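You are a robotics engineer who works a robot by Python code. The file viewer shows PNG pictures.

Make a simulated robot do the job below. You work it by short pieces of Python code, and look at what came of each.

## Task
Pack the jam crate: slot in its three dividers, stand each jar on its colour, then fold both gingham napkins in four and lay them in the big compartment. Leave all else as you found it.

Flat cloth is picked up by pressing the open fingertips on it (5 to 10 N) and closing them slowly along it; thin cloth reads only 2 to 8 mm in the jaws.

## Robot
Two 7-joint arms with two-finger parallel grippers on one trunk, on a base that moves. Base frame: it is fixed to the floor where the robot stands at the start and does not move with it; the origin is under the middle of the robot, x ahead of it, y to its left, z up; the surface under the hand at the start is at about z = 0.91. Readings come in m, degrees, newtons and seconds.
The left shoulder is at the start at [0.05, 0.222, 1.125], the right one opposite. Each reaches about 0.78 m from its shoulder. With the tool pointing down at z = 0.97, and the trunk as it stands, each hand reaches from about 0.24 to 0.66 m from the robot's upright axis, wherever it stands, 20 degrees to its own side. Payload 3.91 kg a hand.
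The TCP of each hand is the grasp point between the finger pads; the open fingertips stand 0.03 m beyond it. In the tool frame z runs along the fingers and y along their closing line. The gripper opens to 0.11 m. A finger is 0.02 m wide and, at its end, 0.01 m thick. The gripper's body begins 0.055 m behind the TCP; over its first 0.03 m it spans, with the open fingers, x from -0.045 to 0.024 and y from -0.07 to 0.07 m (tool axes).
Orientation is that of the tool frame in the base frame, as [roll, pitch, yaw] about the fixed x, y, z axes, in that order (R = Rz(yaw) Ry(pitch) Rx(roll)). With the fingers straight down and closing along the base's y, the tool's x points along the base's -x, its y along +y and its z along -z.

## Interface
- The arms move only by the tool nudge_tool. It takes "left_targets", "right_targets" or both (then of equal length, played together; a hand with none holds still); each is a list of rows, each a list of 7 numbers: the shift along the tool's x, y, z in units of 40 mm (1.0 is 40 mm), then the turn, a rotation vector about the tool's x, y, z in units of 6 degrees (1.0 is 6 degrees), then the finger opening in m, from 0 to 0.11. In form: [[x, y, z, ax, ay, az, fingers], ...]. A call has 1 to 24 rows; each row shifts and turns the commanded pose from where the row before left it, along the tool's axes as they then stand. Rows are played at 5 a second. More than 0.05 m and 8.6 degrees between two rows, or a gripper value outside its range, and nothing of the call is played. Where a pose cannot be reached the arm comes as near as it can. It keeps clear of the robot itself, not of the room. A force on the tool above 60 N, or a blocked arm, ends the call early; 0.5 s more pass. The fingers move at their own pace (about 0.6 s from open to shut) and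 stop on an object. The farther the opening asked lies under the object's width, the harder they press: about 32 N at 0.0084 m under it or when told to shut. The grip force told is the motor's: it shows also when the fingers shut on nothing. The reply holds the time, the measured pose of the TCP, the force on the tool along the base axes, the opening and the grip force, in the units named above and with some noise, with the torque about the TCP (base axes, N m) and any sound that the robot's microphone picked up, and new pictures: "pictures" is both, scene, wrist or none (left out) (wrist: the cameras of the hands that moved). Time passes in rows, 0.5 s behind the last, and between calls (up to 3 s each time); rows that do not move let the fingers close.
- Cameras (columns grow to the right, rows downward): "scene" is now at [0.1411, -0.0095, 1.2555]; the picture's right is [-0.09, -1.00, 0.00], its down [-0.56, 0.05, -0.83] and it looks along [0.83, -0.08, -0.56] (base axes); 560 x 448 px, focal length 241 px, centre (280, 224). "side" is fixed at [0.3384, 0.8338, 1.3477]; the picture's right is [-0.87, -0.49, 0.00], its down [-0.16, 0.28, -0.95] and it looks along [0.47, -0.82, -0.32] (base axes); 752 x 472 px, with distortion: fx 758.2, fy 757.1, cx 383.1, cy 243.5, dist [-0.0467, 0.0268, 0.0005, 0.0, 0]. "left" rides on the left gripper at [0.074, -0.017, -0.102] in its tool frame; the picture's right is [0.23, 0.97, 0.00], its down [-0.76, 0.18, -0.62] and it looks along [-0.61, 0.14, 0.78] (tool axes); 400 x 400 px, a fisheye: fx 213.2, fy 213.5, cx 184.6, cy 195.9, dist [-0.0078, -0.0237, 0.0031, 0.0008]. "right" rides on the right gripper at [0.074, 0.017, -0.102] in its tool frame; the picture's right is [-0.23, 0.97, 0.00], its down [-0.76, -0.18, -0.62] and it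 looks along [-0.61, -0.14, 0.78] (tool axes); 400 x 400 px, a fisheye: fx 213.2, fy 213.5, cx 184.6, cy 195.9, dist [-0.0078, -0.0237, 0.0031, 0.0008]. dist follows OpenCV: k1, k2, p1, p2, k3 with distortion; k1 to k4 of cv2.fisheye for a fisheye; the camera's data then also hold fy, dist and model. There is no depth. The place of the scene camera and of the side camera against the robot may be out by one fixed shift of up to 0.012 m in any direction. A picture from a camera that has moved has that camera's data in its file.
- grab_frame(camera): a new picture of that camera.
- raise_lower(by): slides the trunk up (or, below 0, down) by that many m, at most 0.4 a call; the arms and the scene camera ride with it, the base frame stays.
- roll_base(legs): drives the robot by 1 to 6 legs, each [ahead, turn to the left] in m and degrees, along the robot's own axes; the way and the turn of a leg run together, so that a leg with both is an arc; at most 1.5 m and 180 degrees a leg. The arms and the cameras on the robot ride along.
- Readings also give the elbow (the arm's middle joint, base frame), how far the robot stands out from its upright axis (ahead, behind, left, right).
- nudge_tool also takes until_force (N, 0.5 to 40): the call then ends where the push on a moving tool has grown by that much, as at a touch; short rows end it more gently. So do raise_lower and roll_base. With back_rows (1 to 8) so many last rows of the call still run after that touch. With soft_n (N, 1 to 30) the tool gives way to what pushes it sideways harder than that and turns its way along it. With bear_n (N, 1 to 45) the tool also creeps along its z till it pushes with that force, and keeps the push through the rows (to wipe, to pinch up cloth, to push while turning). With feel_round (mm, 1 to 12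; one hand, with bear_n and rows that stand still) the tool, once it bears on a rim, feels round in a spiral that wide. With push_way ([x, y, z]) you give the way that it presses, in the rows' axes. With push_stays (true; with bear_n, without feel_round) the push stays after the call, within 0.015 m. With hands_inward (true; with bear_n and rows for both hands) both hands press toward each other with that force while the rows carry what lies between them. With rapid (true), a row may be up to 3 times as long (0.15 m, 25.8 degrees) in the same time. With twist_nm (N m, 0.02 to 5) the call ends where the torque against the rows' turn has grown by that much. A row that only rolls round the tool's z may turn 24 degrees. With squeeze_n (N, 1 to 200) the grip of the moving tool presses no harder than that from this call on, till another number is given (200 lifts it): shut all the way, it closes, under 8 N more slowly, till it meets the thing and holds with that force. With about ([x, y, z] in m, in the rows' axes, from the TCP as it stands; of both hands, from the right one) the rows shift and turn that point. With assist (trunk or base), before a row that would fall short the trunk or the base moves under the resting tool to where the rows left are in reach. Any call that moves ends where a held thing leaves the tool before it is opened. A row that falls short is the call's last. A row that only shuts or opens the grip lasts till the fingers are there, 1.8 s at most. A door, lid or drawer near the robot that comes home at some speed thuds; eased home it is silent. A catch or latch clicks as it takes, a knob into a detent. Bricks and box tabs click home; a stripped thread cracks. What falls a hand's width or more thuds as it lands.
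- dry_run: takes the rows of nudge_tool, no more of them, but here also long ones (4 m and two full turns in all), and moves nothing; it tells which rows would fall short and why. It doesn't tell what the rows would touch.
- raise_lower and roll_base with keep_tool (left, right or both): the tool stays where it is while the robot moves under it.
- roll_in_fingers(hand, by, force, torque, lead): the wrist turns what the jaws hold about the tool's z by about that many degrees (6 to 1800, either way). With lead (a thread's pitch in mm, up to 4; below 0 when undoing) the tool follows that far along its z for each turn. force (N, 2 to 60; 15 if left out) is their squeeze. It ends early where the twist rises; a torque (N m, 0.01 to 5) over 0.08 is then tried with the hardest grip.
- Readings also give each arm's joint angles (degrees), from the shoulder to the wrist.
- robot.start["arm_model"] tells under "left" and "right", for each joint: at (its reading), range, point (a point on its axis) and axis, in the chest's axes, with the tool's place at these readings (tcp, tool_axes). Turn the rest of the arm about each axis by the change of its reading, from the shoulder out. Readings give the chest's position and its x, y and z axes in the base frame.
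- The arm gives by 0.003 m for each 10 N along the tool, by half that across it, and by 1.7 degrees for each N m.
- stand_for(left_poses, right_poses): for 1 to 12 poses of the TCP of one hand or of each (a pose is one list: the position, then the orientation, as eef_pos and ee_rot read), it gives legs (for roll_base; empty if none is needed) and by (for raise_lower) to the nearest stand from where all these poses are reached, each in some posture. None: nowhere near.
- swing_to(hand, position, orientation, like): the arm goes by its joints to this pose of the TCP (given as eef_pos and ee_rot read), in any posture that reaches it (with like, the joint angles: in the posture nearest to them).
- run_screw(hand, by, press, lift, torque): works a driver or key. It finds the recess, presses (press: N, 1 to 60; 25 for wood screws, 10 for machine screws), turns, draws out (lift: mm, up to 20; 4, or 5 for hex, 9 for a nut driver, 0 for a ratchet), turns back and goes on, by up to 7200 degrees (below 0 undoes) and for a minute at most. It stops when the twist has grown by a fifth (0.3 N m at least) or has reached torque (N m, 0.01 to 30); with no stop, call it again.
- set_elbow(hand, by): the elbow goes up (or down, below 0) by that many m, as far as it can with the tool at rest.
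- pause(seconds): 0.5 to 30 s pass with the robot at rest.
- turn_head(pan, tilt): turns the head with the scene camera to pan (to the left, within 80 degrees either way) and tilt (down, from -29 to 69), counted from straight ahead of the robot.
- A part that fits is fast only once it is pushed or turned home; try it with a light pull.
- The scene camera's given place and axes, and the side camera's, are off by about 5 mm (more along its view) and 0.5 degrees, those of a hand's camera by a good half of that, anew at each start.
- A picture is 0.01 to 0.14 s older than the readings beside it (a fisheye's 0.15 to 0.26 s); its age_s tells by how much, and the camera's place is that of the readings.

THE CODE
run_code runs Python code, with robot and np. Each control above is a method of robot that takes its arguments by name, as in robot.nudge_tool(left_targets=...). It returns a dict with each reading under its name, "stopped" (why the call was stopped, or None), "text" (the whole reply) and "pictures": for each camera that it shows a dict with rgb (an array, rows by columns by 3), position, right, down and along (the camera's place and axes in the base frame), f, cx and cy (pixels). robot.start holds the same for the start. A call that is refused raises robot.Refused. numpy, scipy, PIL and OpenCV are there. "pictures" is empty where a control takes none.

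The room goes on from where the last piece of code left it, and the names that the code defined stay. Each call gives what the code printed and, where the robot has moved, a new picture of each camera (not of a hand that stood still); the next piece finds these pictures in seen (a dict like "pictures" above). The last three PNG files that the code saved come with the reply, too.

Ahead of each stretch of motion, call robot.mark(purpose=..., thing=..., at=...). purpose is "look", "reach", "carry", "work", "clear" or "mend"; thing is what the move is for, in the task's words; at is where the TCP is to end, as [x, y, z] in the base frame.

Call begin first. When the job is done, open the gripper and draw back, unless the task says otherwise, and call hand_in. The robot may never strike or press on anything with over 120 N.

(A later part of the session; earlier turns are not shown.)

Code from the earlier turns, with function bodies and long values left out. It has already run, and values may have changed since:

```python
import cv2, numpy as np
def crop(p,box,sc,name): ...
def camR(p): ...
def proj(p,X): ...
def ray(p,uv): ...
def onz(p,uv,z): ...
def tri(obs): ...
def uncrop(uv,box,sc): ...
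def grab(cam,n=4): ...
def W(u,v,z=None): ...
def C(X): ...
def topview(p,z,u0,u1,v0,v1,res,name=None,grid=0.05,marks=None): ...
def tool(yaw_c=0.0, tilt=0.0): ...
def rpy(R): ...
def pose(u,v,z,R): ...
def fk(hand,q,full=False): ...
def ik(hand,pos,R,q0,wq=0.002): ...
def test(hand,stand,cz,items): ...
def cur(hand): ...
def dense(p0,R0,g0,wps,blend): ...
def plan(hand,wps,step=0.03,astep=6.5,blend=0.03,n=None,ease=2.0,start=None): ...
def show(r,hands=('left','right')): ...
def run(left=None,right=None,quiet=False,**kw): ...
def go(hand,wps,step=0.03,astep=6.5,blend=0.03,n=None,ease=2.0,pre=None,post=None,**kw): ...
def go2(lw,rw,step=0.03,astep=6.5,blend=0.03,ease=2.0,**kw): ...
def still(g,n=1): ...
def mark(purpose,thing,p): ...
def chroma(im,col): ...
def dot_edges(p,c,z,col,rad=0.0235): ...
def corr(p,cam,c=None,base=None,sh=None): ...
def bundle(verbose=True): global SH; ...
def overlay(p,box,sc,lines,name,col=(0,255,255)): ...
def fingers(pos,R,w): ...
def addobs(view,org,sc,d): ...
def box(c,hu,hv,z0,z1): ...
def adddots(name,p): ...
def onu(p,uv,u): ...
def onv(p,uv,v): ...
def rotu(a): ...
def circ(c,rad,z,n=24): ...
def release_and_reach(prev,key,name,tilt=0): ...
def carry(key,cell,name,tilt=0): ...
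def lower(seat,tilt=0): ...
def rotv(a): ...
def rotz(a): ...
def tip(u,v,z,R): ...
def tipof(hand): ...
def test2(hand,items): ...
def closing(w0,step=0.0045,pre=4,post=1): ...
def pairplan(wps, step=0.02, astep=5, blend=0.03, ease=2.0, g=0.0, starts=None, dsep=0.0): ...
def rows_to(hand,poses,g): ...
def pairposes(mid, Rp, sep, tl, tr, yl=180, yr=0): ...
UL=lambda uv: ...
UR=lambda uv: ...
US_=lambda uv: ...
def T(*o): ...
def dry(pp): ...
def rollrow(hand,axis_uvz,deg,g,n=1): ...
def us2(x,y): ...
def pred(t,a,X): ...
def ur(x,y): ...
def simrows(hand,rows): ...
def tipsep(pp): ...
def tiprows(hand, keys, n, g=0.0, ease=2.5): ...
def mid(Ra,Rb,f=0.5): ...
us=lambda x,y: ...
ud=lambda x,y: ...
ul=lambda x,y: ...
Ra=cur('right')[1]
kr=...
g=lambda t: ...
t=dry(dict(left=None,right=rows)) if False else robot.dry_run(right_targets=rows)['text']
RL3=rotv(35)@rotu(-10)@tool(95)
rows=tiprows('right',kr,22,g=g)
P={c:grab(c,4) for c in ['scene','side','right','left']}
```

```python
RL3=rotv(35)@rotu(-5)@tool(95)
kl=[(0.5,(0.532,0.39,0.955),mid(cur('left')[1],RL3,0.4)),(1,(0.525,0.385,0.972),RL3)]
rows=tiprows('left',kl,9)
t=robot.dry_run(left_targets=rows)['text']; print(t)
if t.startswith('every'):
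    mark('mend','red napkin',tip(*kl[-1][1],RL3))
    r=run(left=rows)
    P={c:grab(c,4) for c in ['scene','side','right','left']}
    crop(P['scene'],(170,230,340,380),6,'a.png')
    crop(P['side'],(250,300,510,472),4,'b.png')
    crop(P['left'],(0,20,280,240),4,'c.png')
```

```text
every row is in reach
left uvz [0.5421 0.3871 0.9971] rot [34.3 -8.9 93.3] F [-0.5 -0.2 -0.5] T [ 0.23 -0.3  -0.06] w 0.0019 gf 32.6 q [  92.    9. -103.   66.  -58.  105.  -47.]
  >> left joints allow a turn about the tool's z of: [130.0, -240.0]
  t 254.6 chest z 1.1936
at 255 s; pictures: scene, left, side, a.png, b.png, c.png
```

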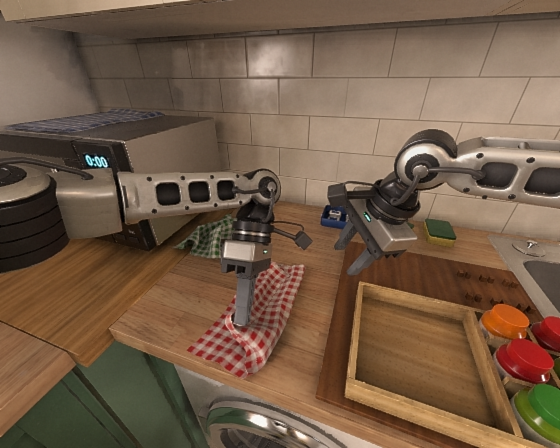

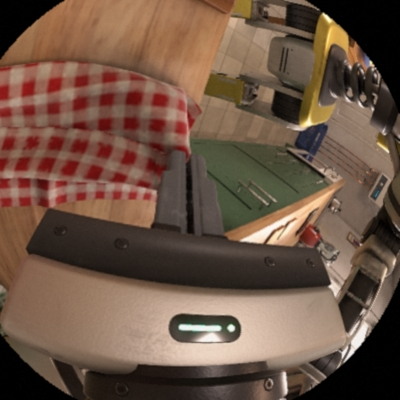

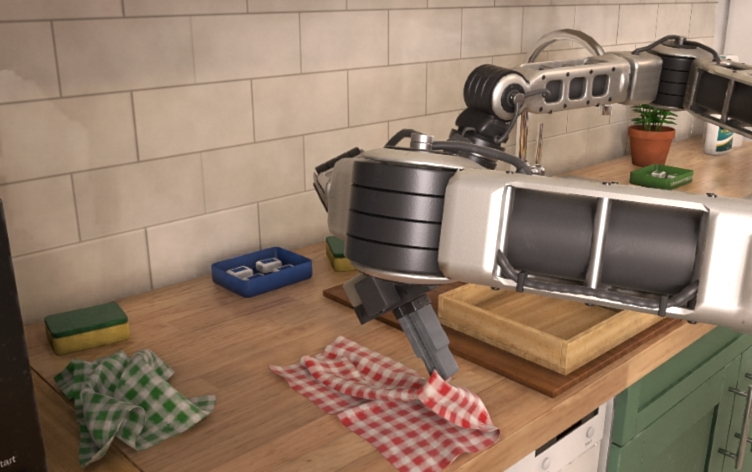

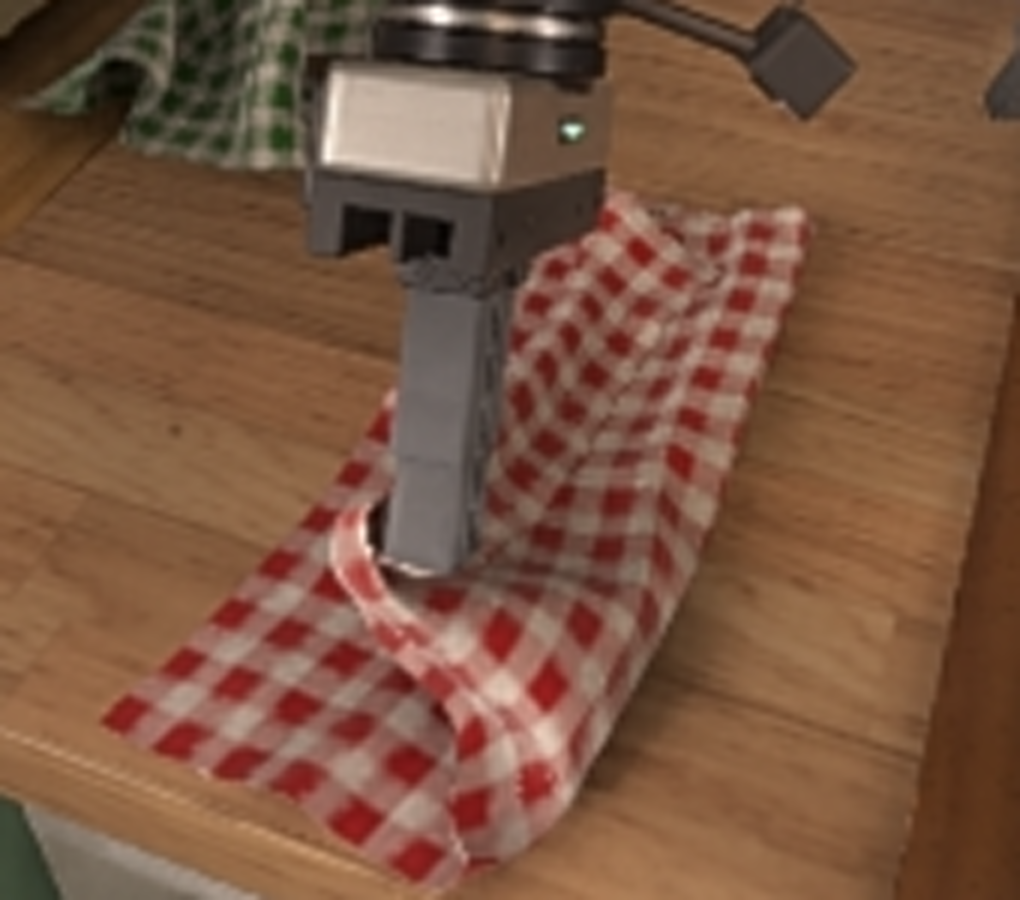

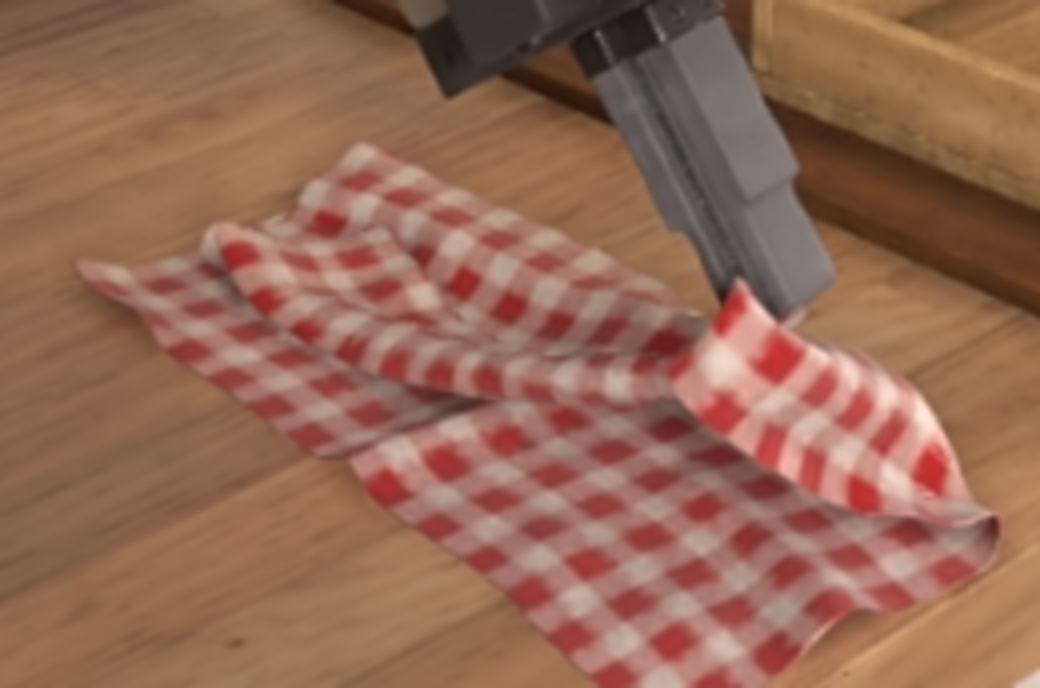

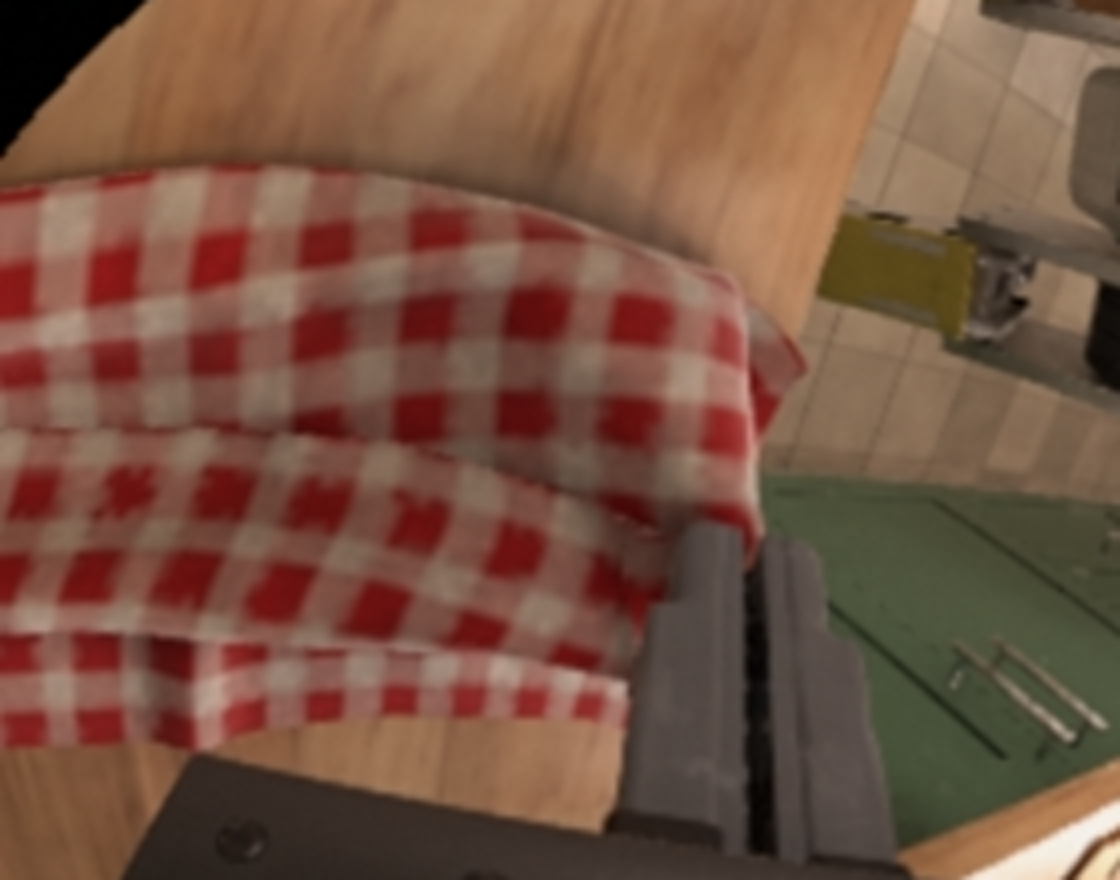

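```python
RL4=rotu(-12)@rotv(3)@tool(178)
kl=[(1,(0.525,0.392,0.962),RL4)]
rows=tiprows('left',kl,15)
t=robot.dry_run(left_targets=rows)['text']; print(t)
if t.startswith('every'):
    mark('mend','red napkin',tip(*kl[-1][1],RL4))
    r=run(left=rows)
    P={c:grab(c,4) for c in ['scene','side','right','left']}
    crop(P['scene'],(170,230,340,380),6,'a.png')
    crop(P['side'],(250,300,510,472),4,'b.png')
    crop(P['left'],(40,0,320,220),4,'c.png')
```

```text
every row is in reach
left uvz [0.5265 0.3985 0.9901] rot [ 10.7  -6.  177.3] F [ 0.1  1.1 -0.7] T [-0.06 -0.24 -0.09] w 0.0019 gf 31.5 q [ 106.   29. -114.  103.  -68.   65.   43.]
  >> left joints allow a turn about the tool's z of: [220.0, -150.0]
  t 257.9 chest z 1.194
at 258 s; pictures: scene, left, side, a.png, b.png, c.png
```

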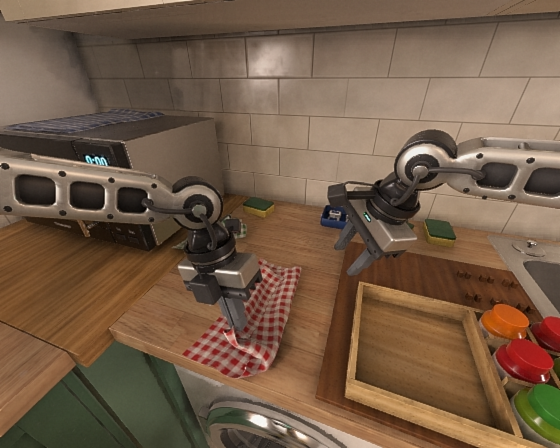

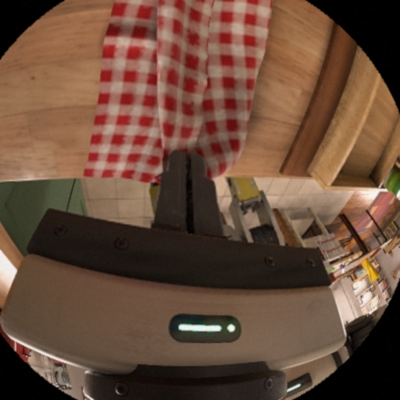

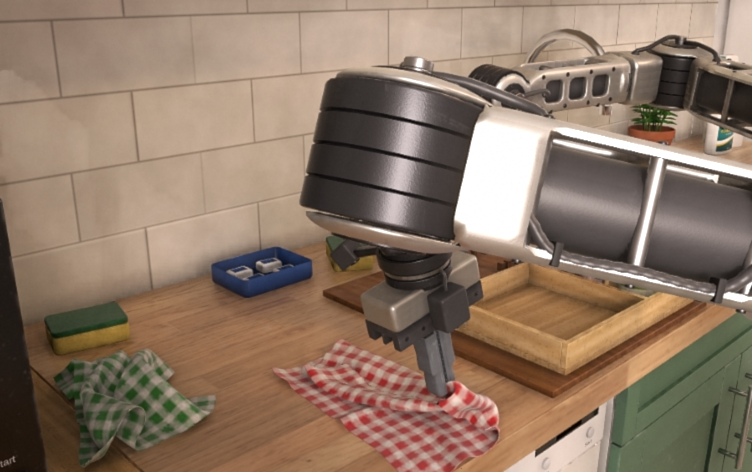

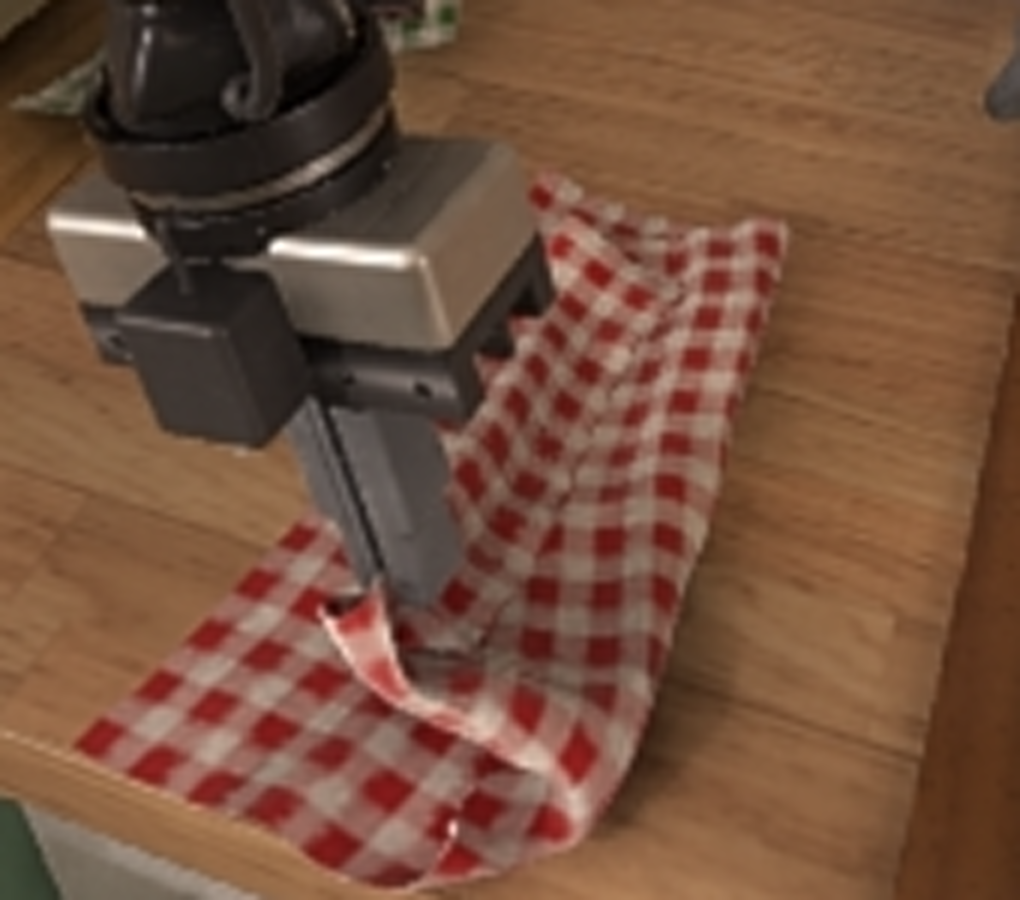

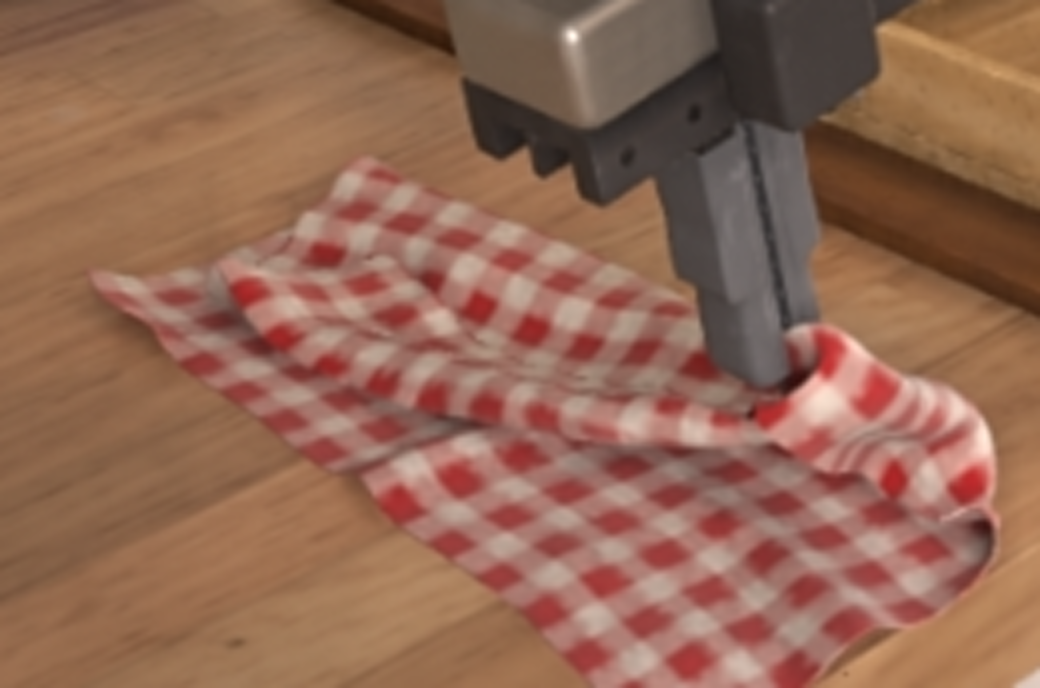

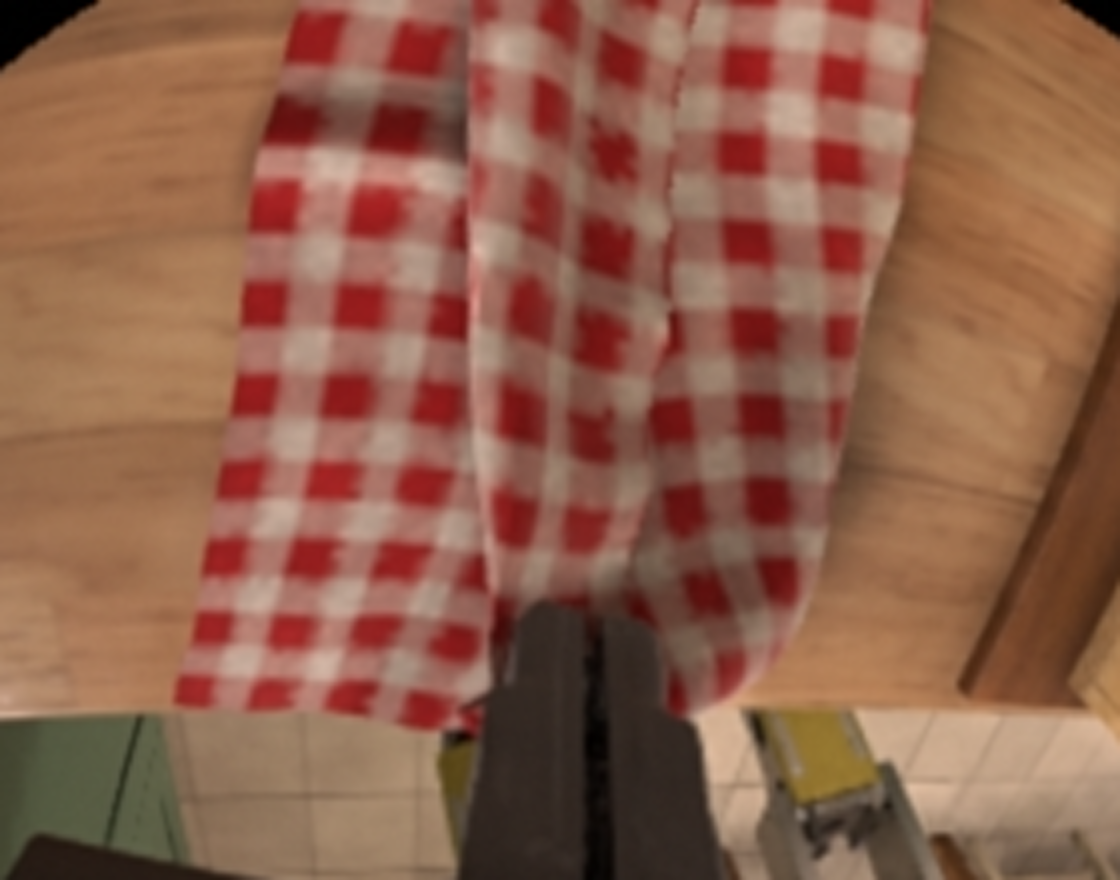

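```python
RL5=rotu(-48)@tool(178)
kl=[(0.55,(0.524,0.42,0.953),mid(cur('left')[1],RL5,0.65)),(1,(0.522,0.443,0.932),RL5)]
rows=tiprows('left',kl,9)
t=robot.dry_run(left_targets=rows)['text']; print(t)
if t.startswith('every'):
    mark('mend','red napkin',tip(*kl[-1][1],RL5))
    r=run(left=rows)
    P={c:grab(c,4) for c in ['scene','side','right','left']}
    crop(P['scene'],(170,230,340,380),6,'a.png')
    crop(P['side'],(250,300,510,472),4,'b.png')
    crop(P['left'],(40,0,320,220),4,'c.png')
```

```text
every row is in reach
left uvz [0.5221 0.4652 0.9516] rot [ 47.1 -11.7 173.1] F [-0.6 -1.4  1.6] T [ 0.56 -0.27  0.13] w 0.0019 gf 32.3 q [  82.   50. -101.   91.  -44.   62.    1.]
  >> left joints allow a turn about the tool's z of: [180.0, -200.0]
  t 260.1 chest z 1.194
at 260 s; pictures: scene, left, side, a.png, b.png, c.png
```

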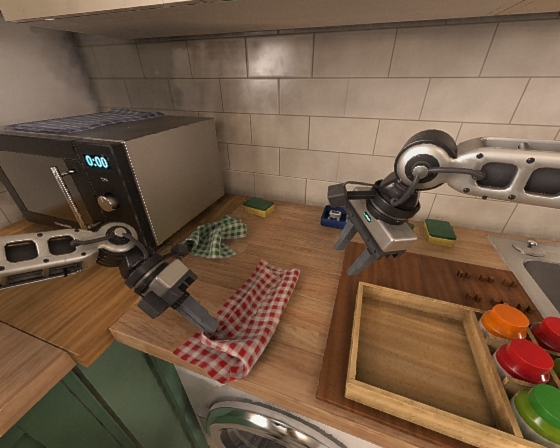

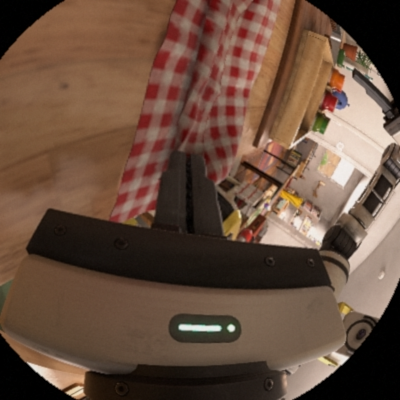

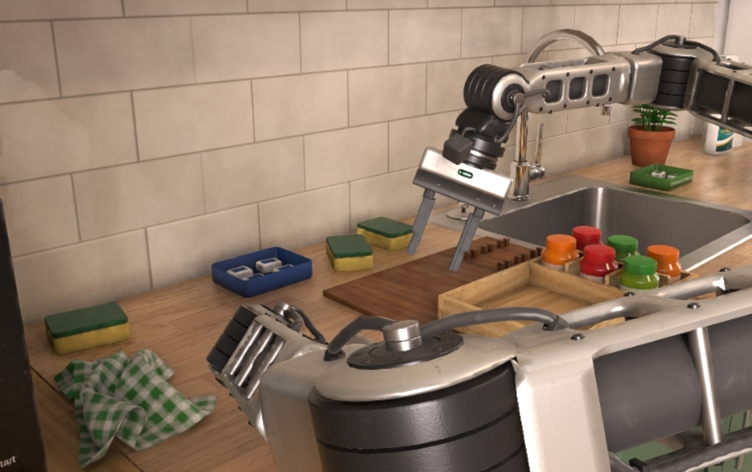

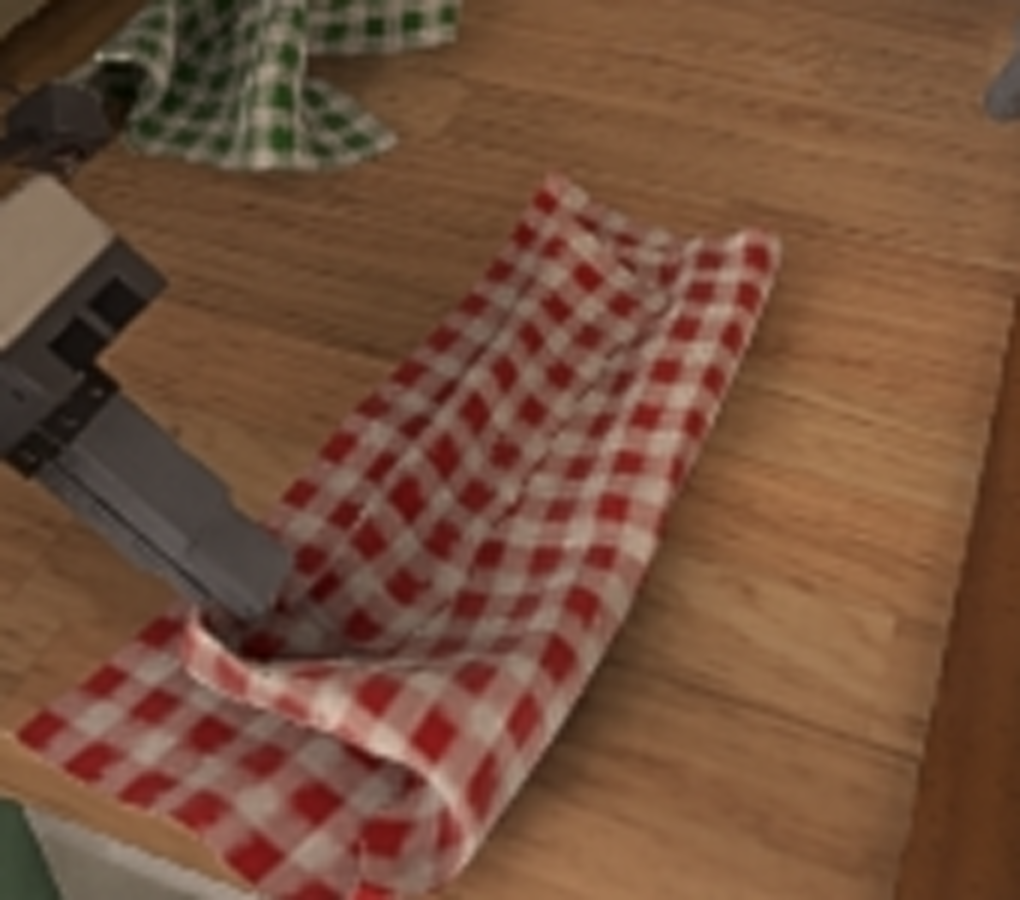

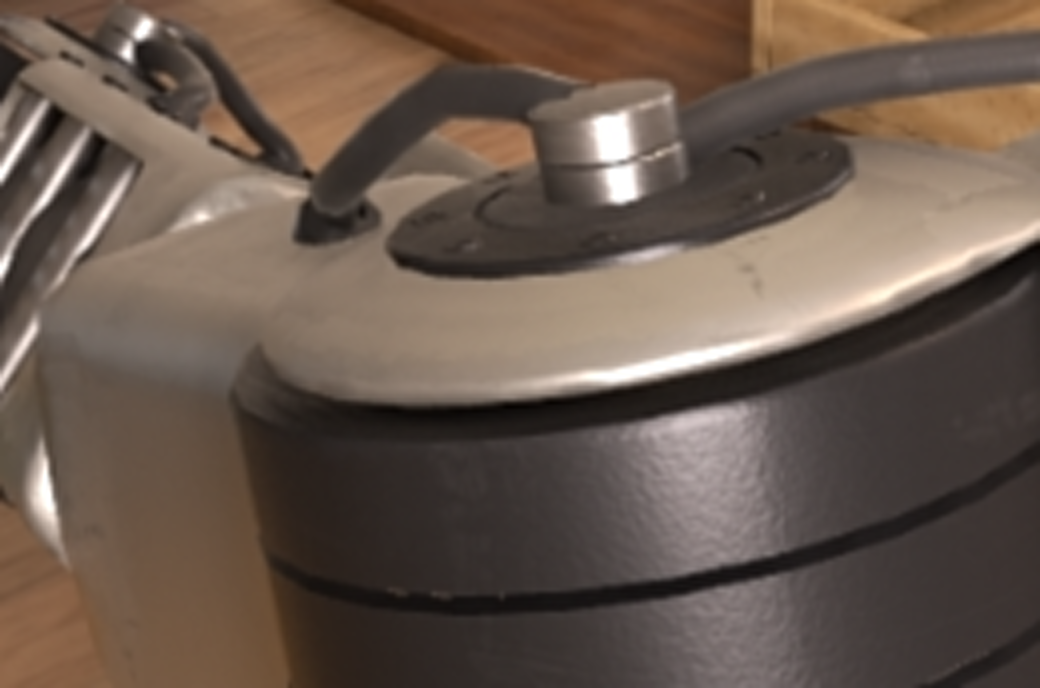

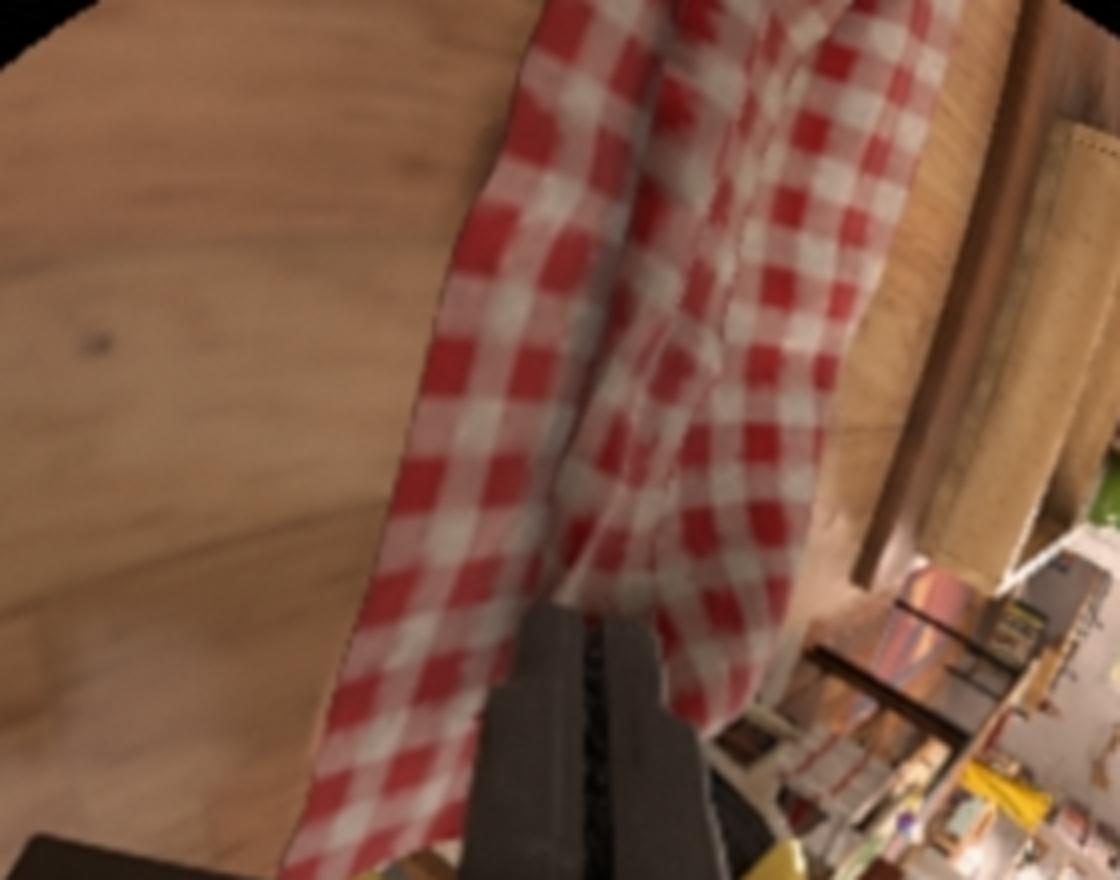

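```python
RL6=rotu(-15)@tool(178)
p0,R0=cur('left'); t0=np.array(tipof('left')); zt=C(R0[:,2])
kl=[(0.2,tuple(t0),R0),(0.6,tuple(t0-zt*0.04),R0),(1,(0.51,0.48,1.0),RL6)]
rows=tiprows('left',kl,11,g=lambda t:0.022 if t<0.65 else 0.036,ease=1.0)
t=robot.dry_run(left_targets=rows)['text']; print(t)
if t.startswith('every'):
    mark('clear','red napkin',tip(*kl[-1][1],RL6))
    r=run(left=rows)
    P={c:grab(c,4) for c in ['scene','side','right','left']}
    crop(P['scene'],(160,240,330,400),6,'a.png')
    crop(P['side'],(250,300,510,472),4,'b.png')
    crop(P['left'],(100,0,380,220),4,'c.png')
```

```text
every row is in reach
left uvz [0.5093 0.4884 1.0297] rot [ 14.5  -3.6 177.4] F [ 0.1  0.7 -0.8] T [ 0.06 -0.23 -0.01] w 0.0359 gf 0.1 q [ 108.   47. -109.  106.  -67.   73.   31.]
  >> left joints allow a turn about the tool's z of: [200.0, -160.0]
  t 263.0 chest z 1.1923
at 263 s; pictures: scene, left, side, a.png, b.png, c.png
```

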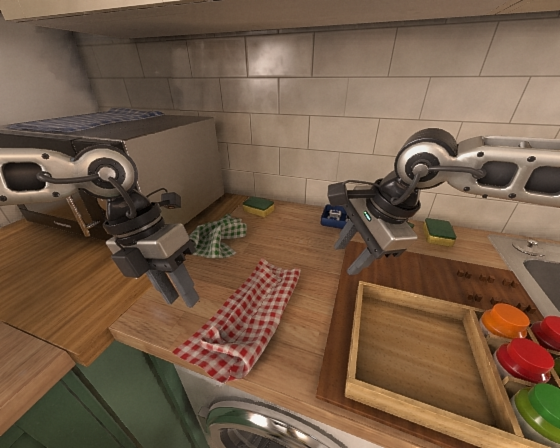

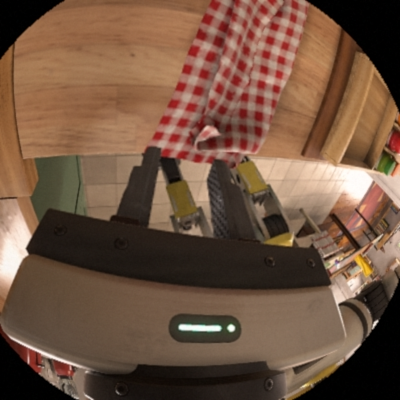

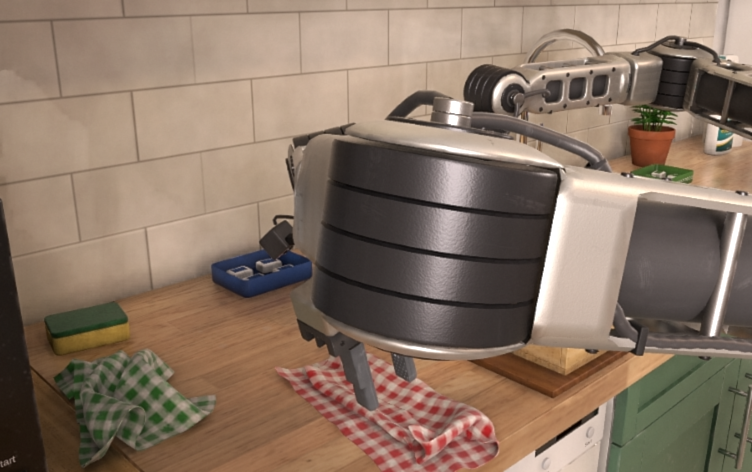

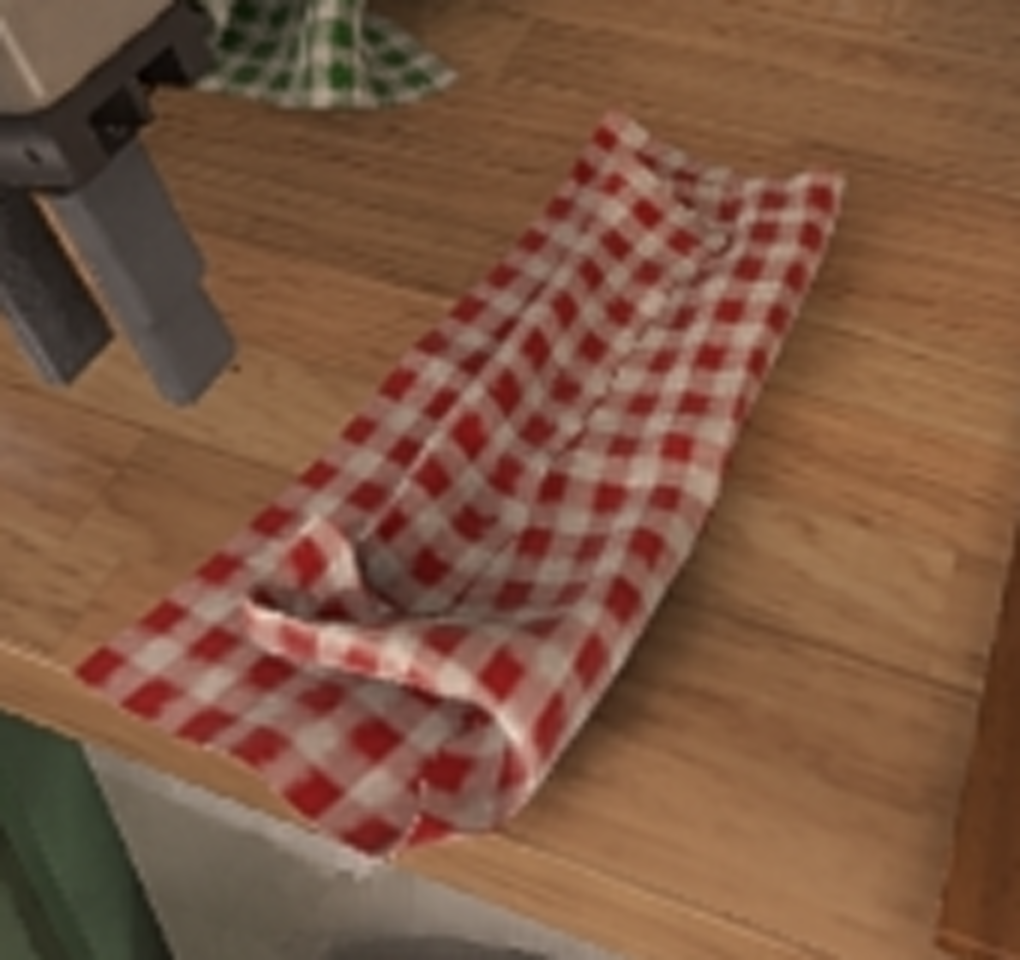

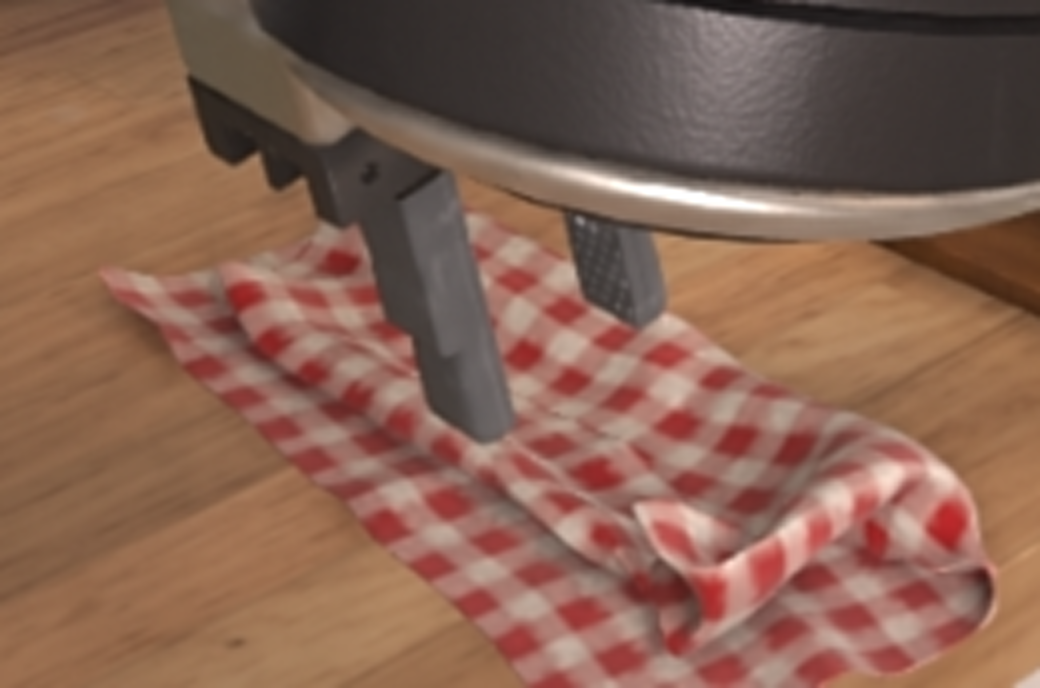

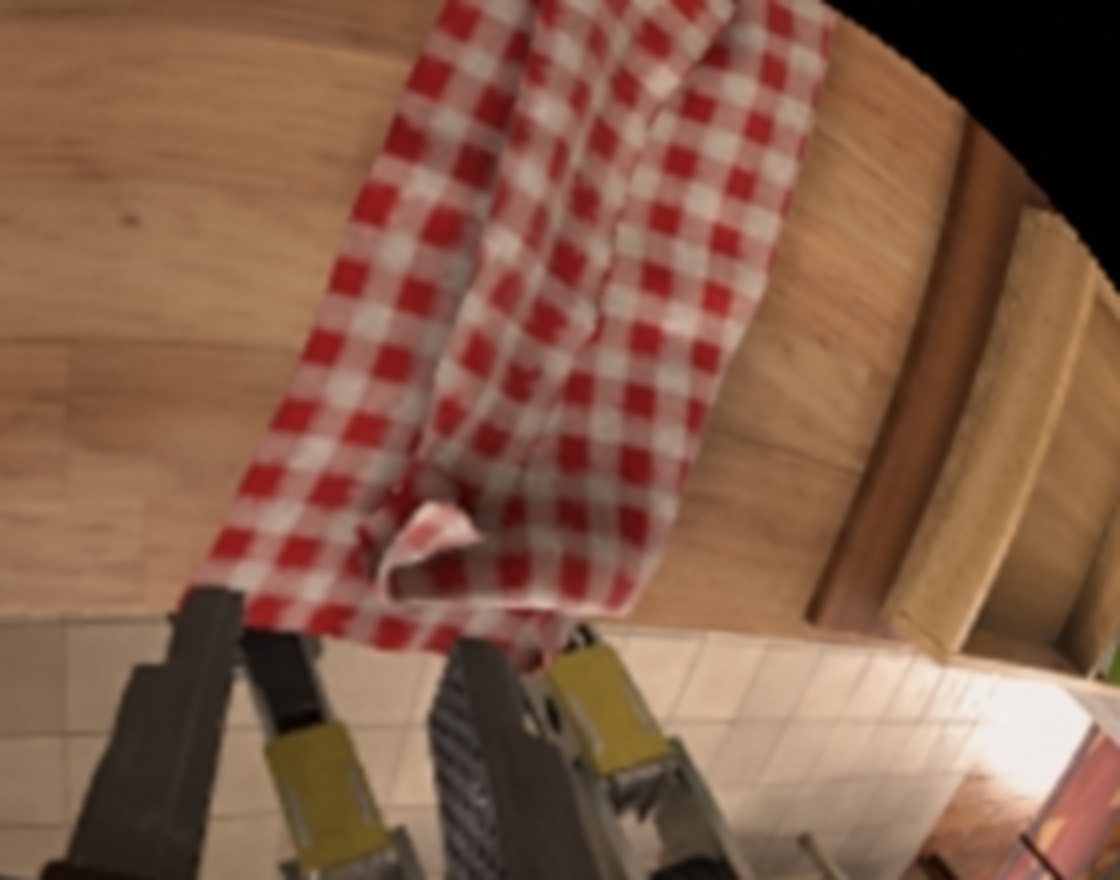

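```python
P={c:grab(c,6) for c in ['scene','side','right','left']}
topview(corr(P['scene'],'scene'),0.912,0.42,0.78,0.27,0.57,0.0004,'a.png')
topview(corr(P['left'],'left'),0.912,0.42,0.78,0.27,0.57,0.0004,'b.png')
topview(corr(P['right'],'right'),0.912,0.42,0.78,0.27,0.57,0.0004,'c.png')
```

```text
at 263 s; pictures: a.png, b.png, c.png
```

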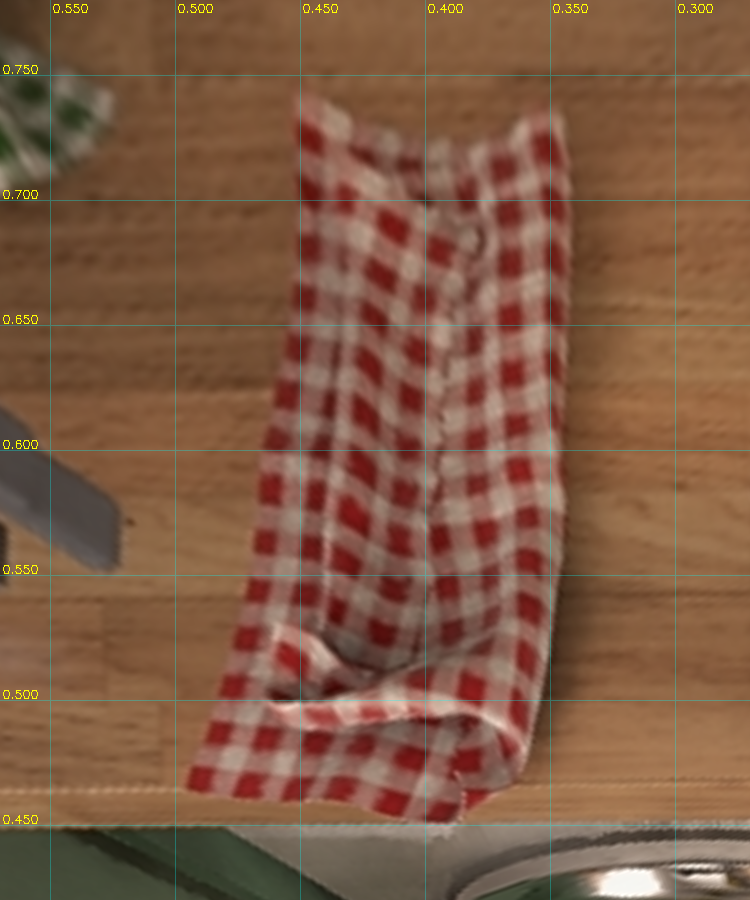

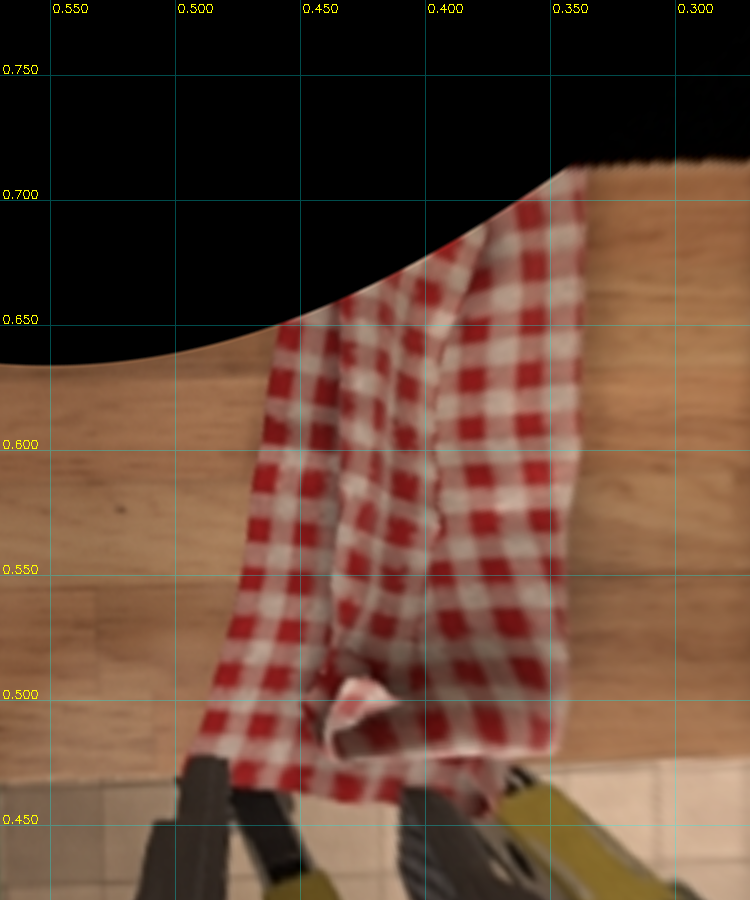

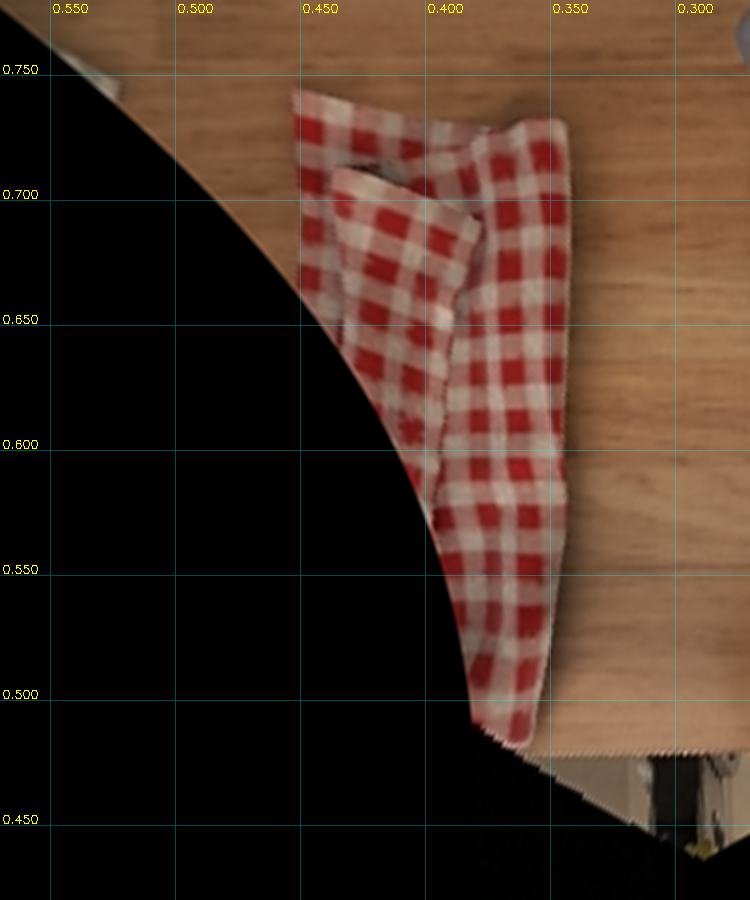

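```python
RLp=tool(77); RRp=rotz(-2)@rotu(20)@tool(-90)
kl=[(0.7,(0.50,0.482,0.975),mid(cur('left')[1],RLp,0.85)),(1,(0.498,0.479,0.94),RLp)]
kr=[(0.65,(0.705,0.41,0.985),mid(cur('right')[1],RRp,0.85)),(1,(0.712,0.447,0.945),RRp)]
n=17
pp=dict(left=tiprows('left',kl,n,g=0.036),right=tiprows('right',kr,n,g=0.036))
print(np.abs(np.array(pp['left'])).max(0)); t=dry(pp); print(t)
if t.startswith('every'):
    mark('mend','red napkin',tip(*kr[-1][1],RRp))
    r=run(**pp)
    P={c:grab(c,5) for c in ['scene','side','right','left']}
    print(tipof('left'),tipof('right'))
def fingers(hand,w,z=None):
    p,R=cur(hand); t=p+R[:,2]*0.03; out=[]
    for s in (-1,1):
        for dx in (-0.01,0.01):
            for dy in (0,0.01):
                q=C(t+R[:,0]*dx+R[:,1]*s*(w/2+dy)); out.append((q[0],q[1]))
    return out
```

```text
[0.025  0.0245 0.2345 0.139  0.1909 1.3896 0.036 ]
every row is in reach
left uvz [0.4984 0.4785 0.9698] rot [ 0.3  0.1 77. ] F [0.1 1.3 0. ] T [-0.21 -0.11  0.05] w 0.0359 gf 0.0 q [ 101.   41. -109.  111.  -86.   76.  -55.]
right uvz [0.7114 0.4371 0.9734] rot [  6.5  19.1 -90.7] F [-0.8 -1.4  1.3] T [ 0.12 -0.24  0.14] w 0.0359 gf 0.0 q [ 88.   0. -96.  44. -79.  66. -27.]
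  >> left joints allow a turn about the tool's z of: [110.0, -230.0]
  >> right joints allow a turn about the tool's z of: [200.0, -140.0]
  t 266.7 chest z 1.1931
[0.4982 0.4784 0.9398] [0.7118 0.4474 0.9452]
at 267 s; pictures: scene, right, left, side
```

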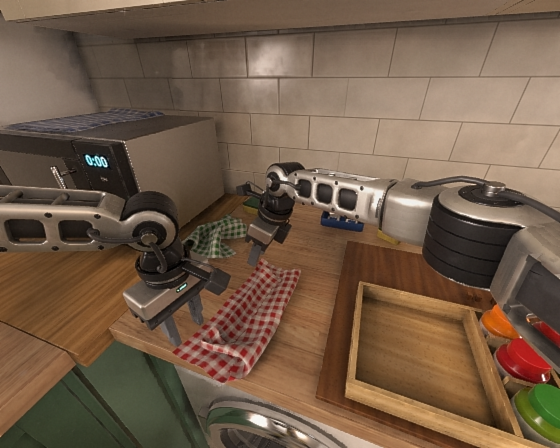

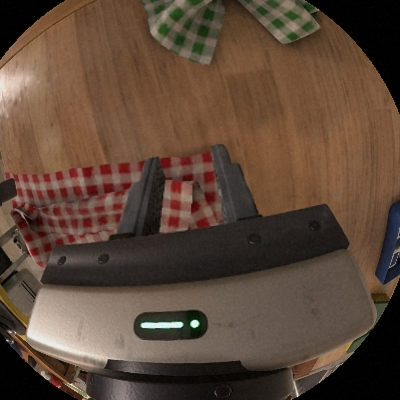

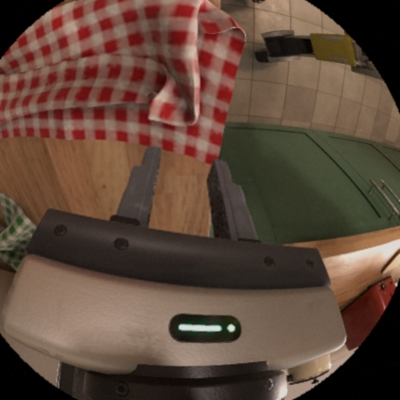

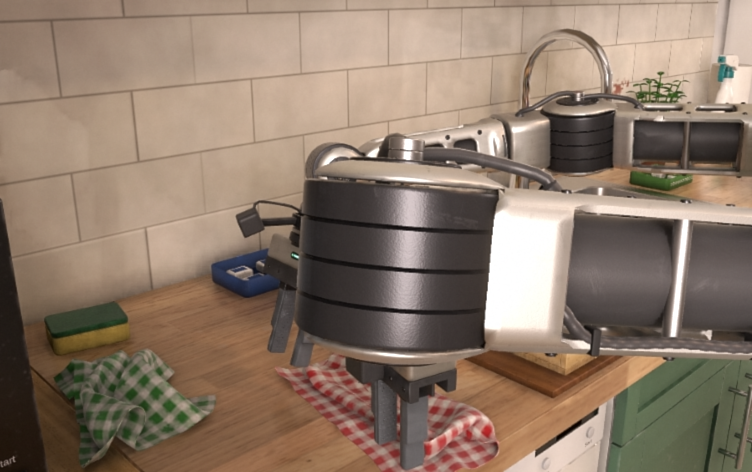

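```python
topview(corr(P['left'],'left'),0.9115,0.44,0.57,0.40,0.53,0.00017,'a.png',grid=0.01,marks=fingers('left',0.036))
topview(corr(P['right'],'right'),0.9115,0.65,0.78,0.37,0.50,0.00017,'b.png',grid=0.01,marks=fingers('right',0.036))
```

```text
at 267 s; pictures: a.png, b.png
```

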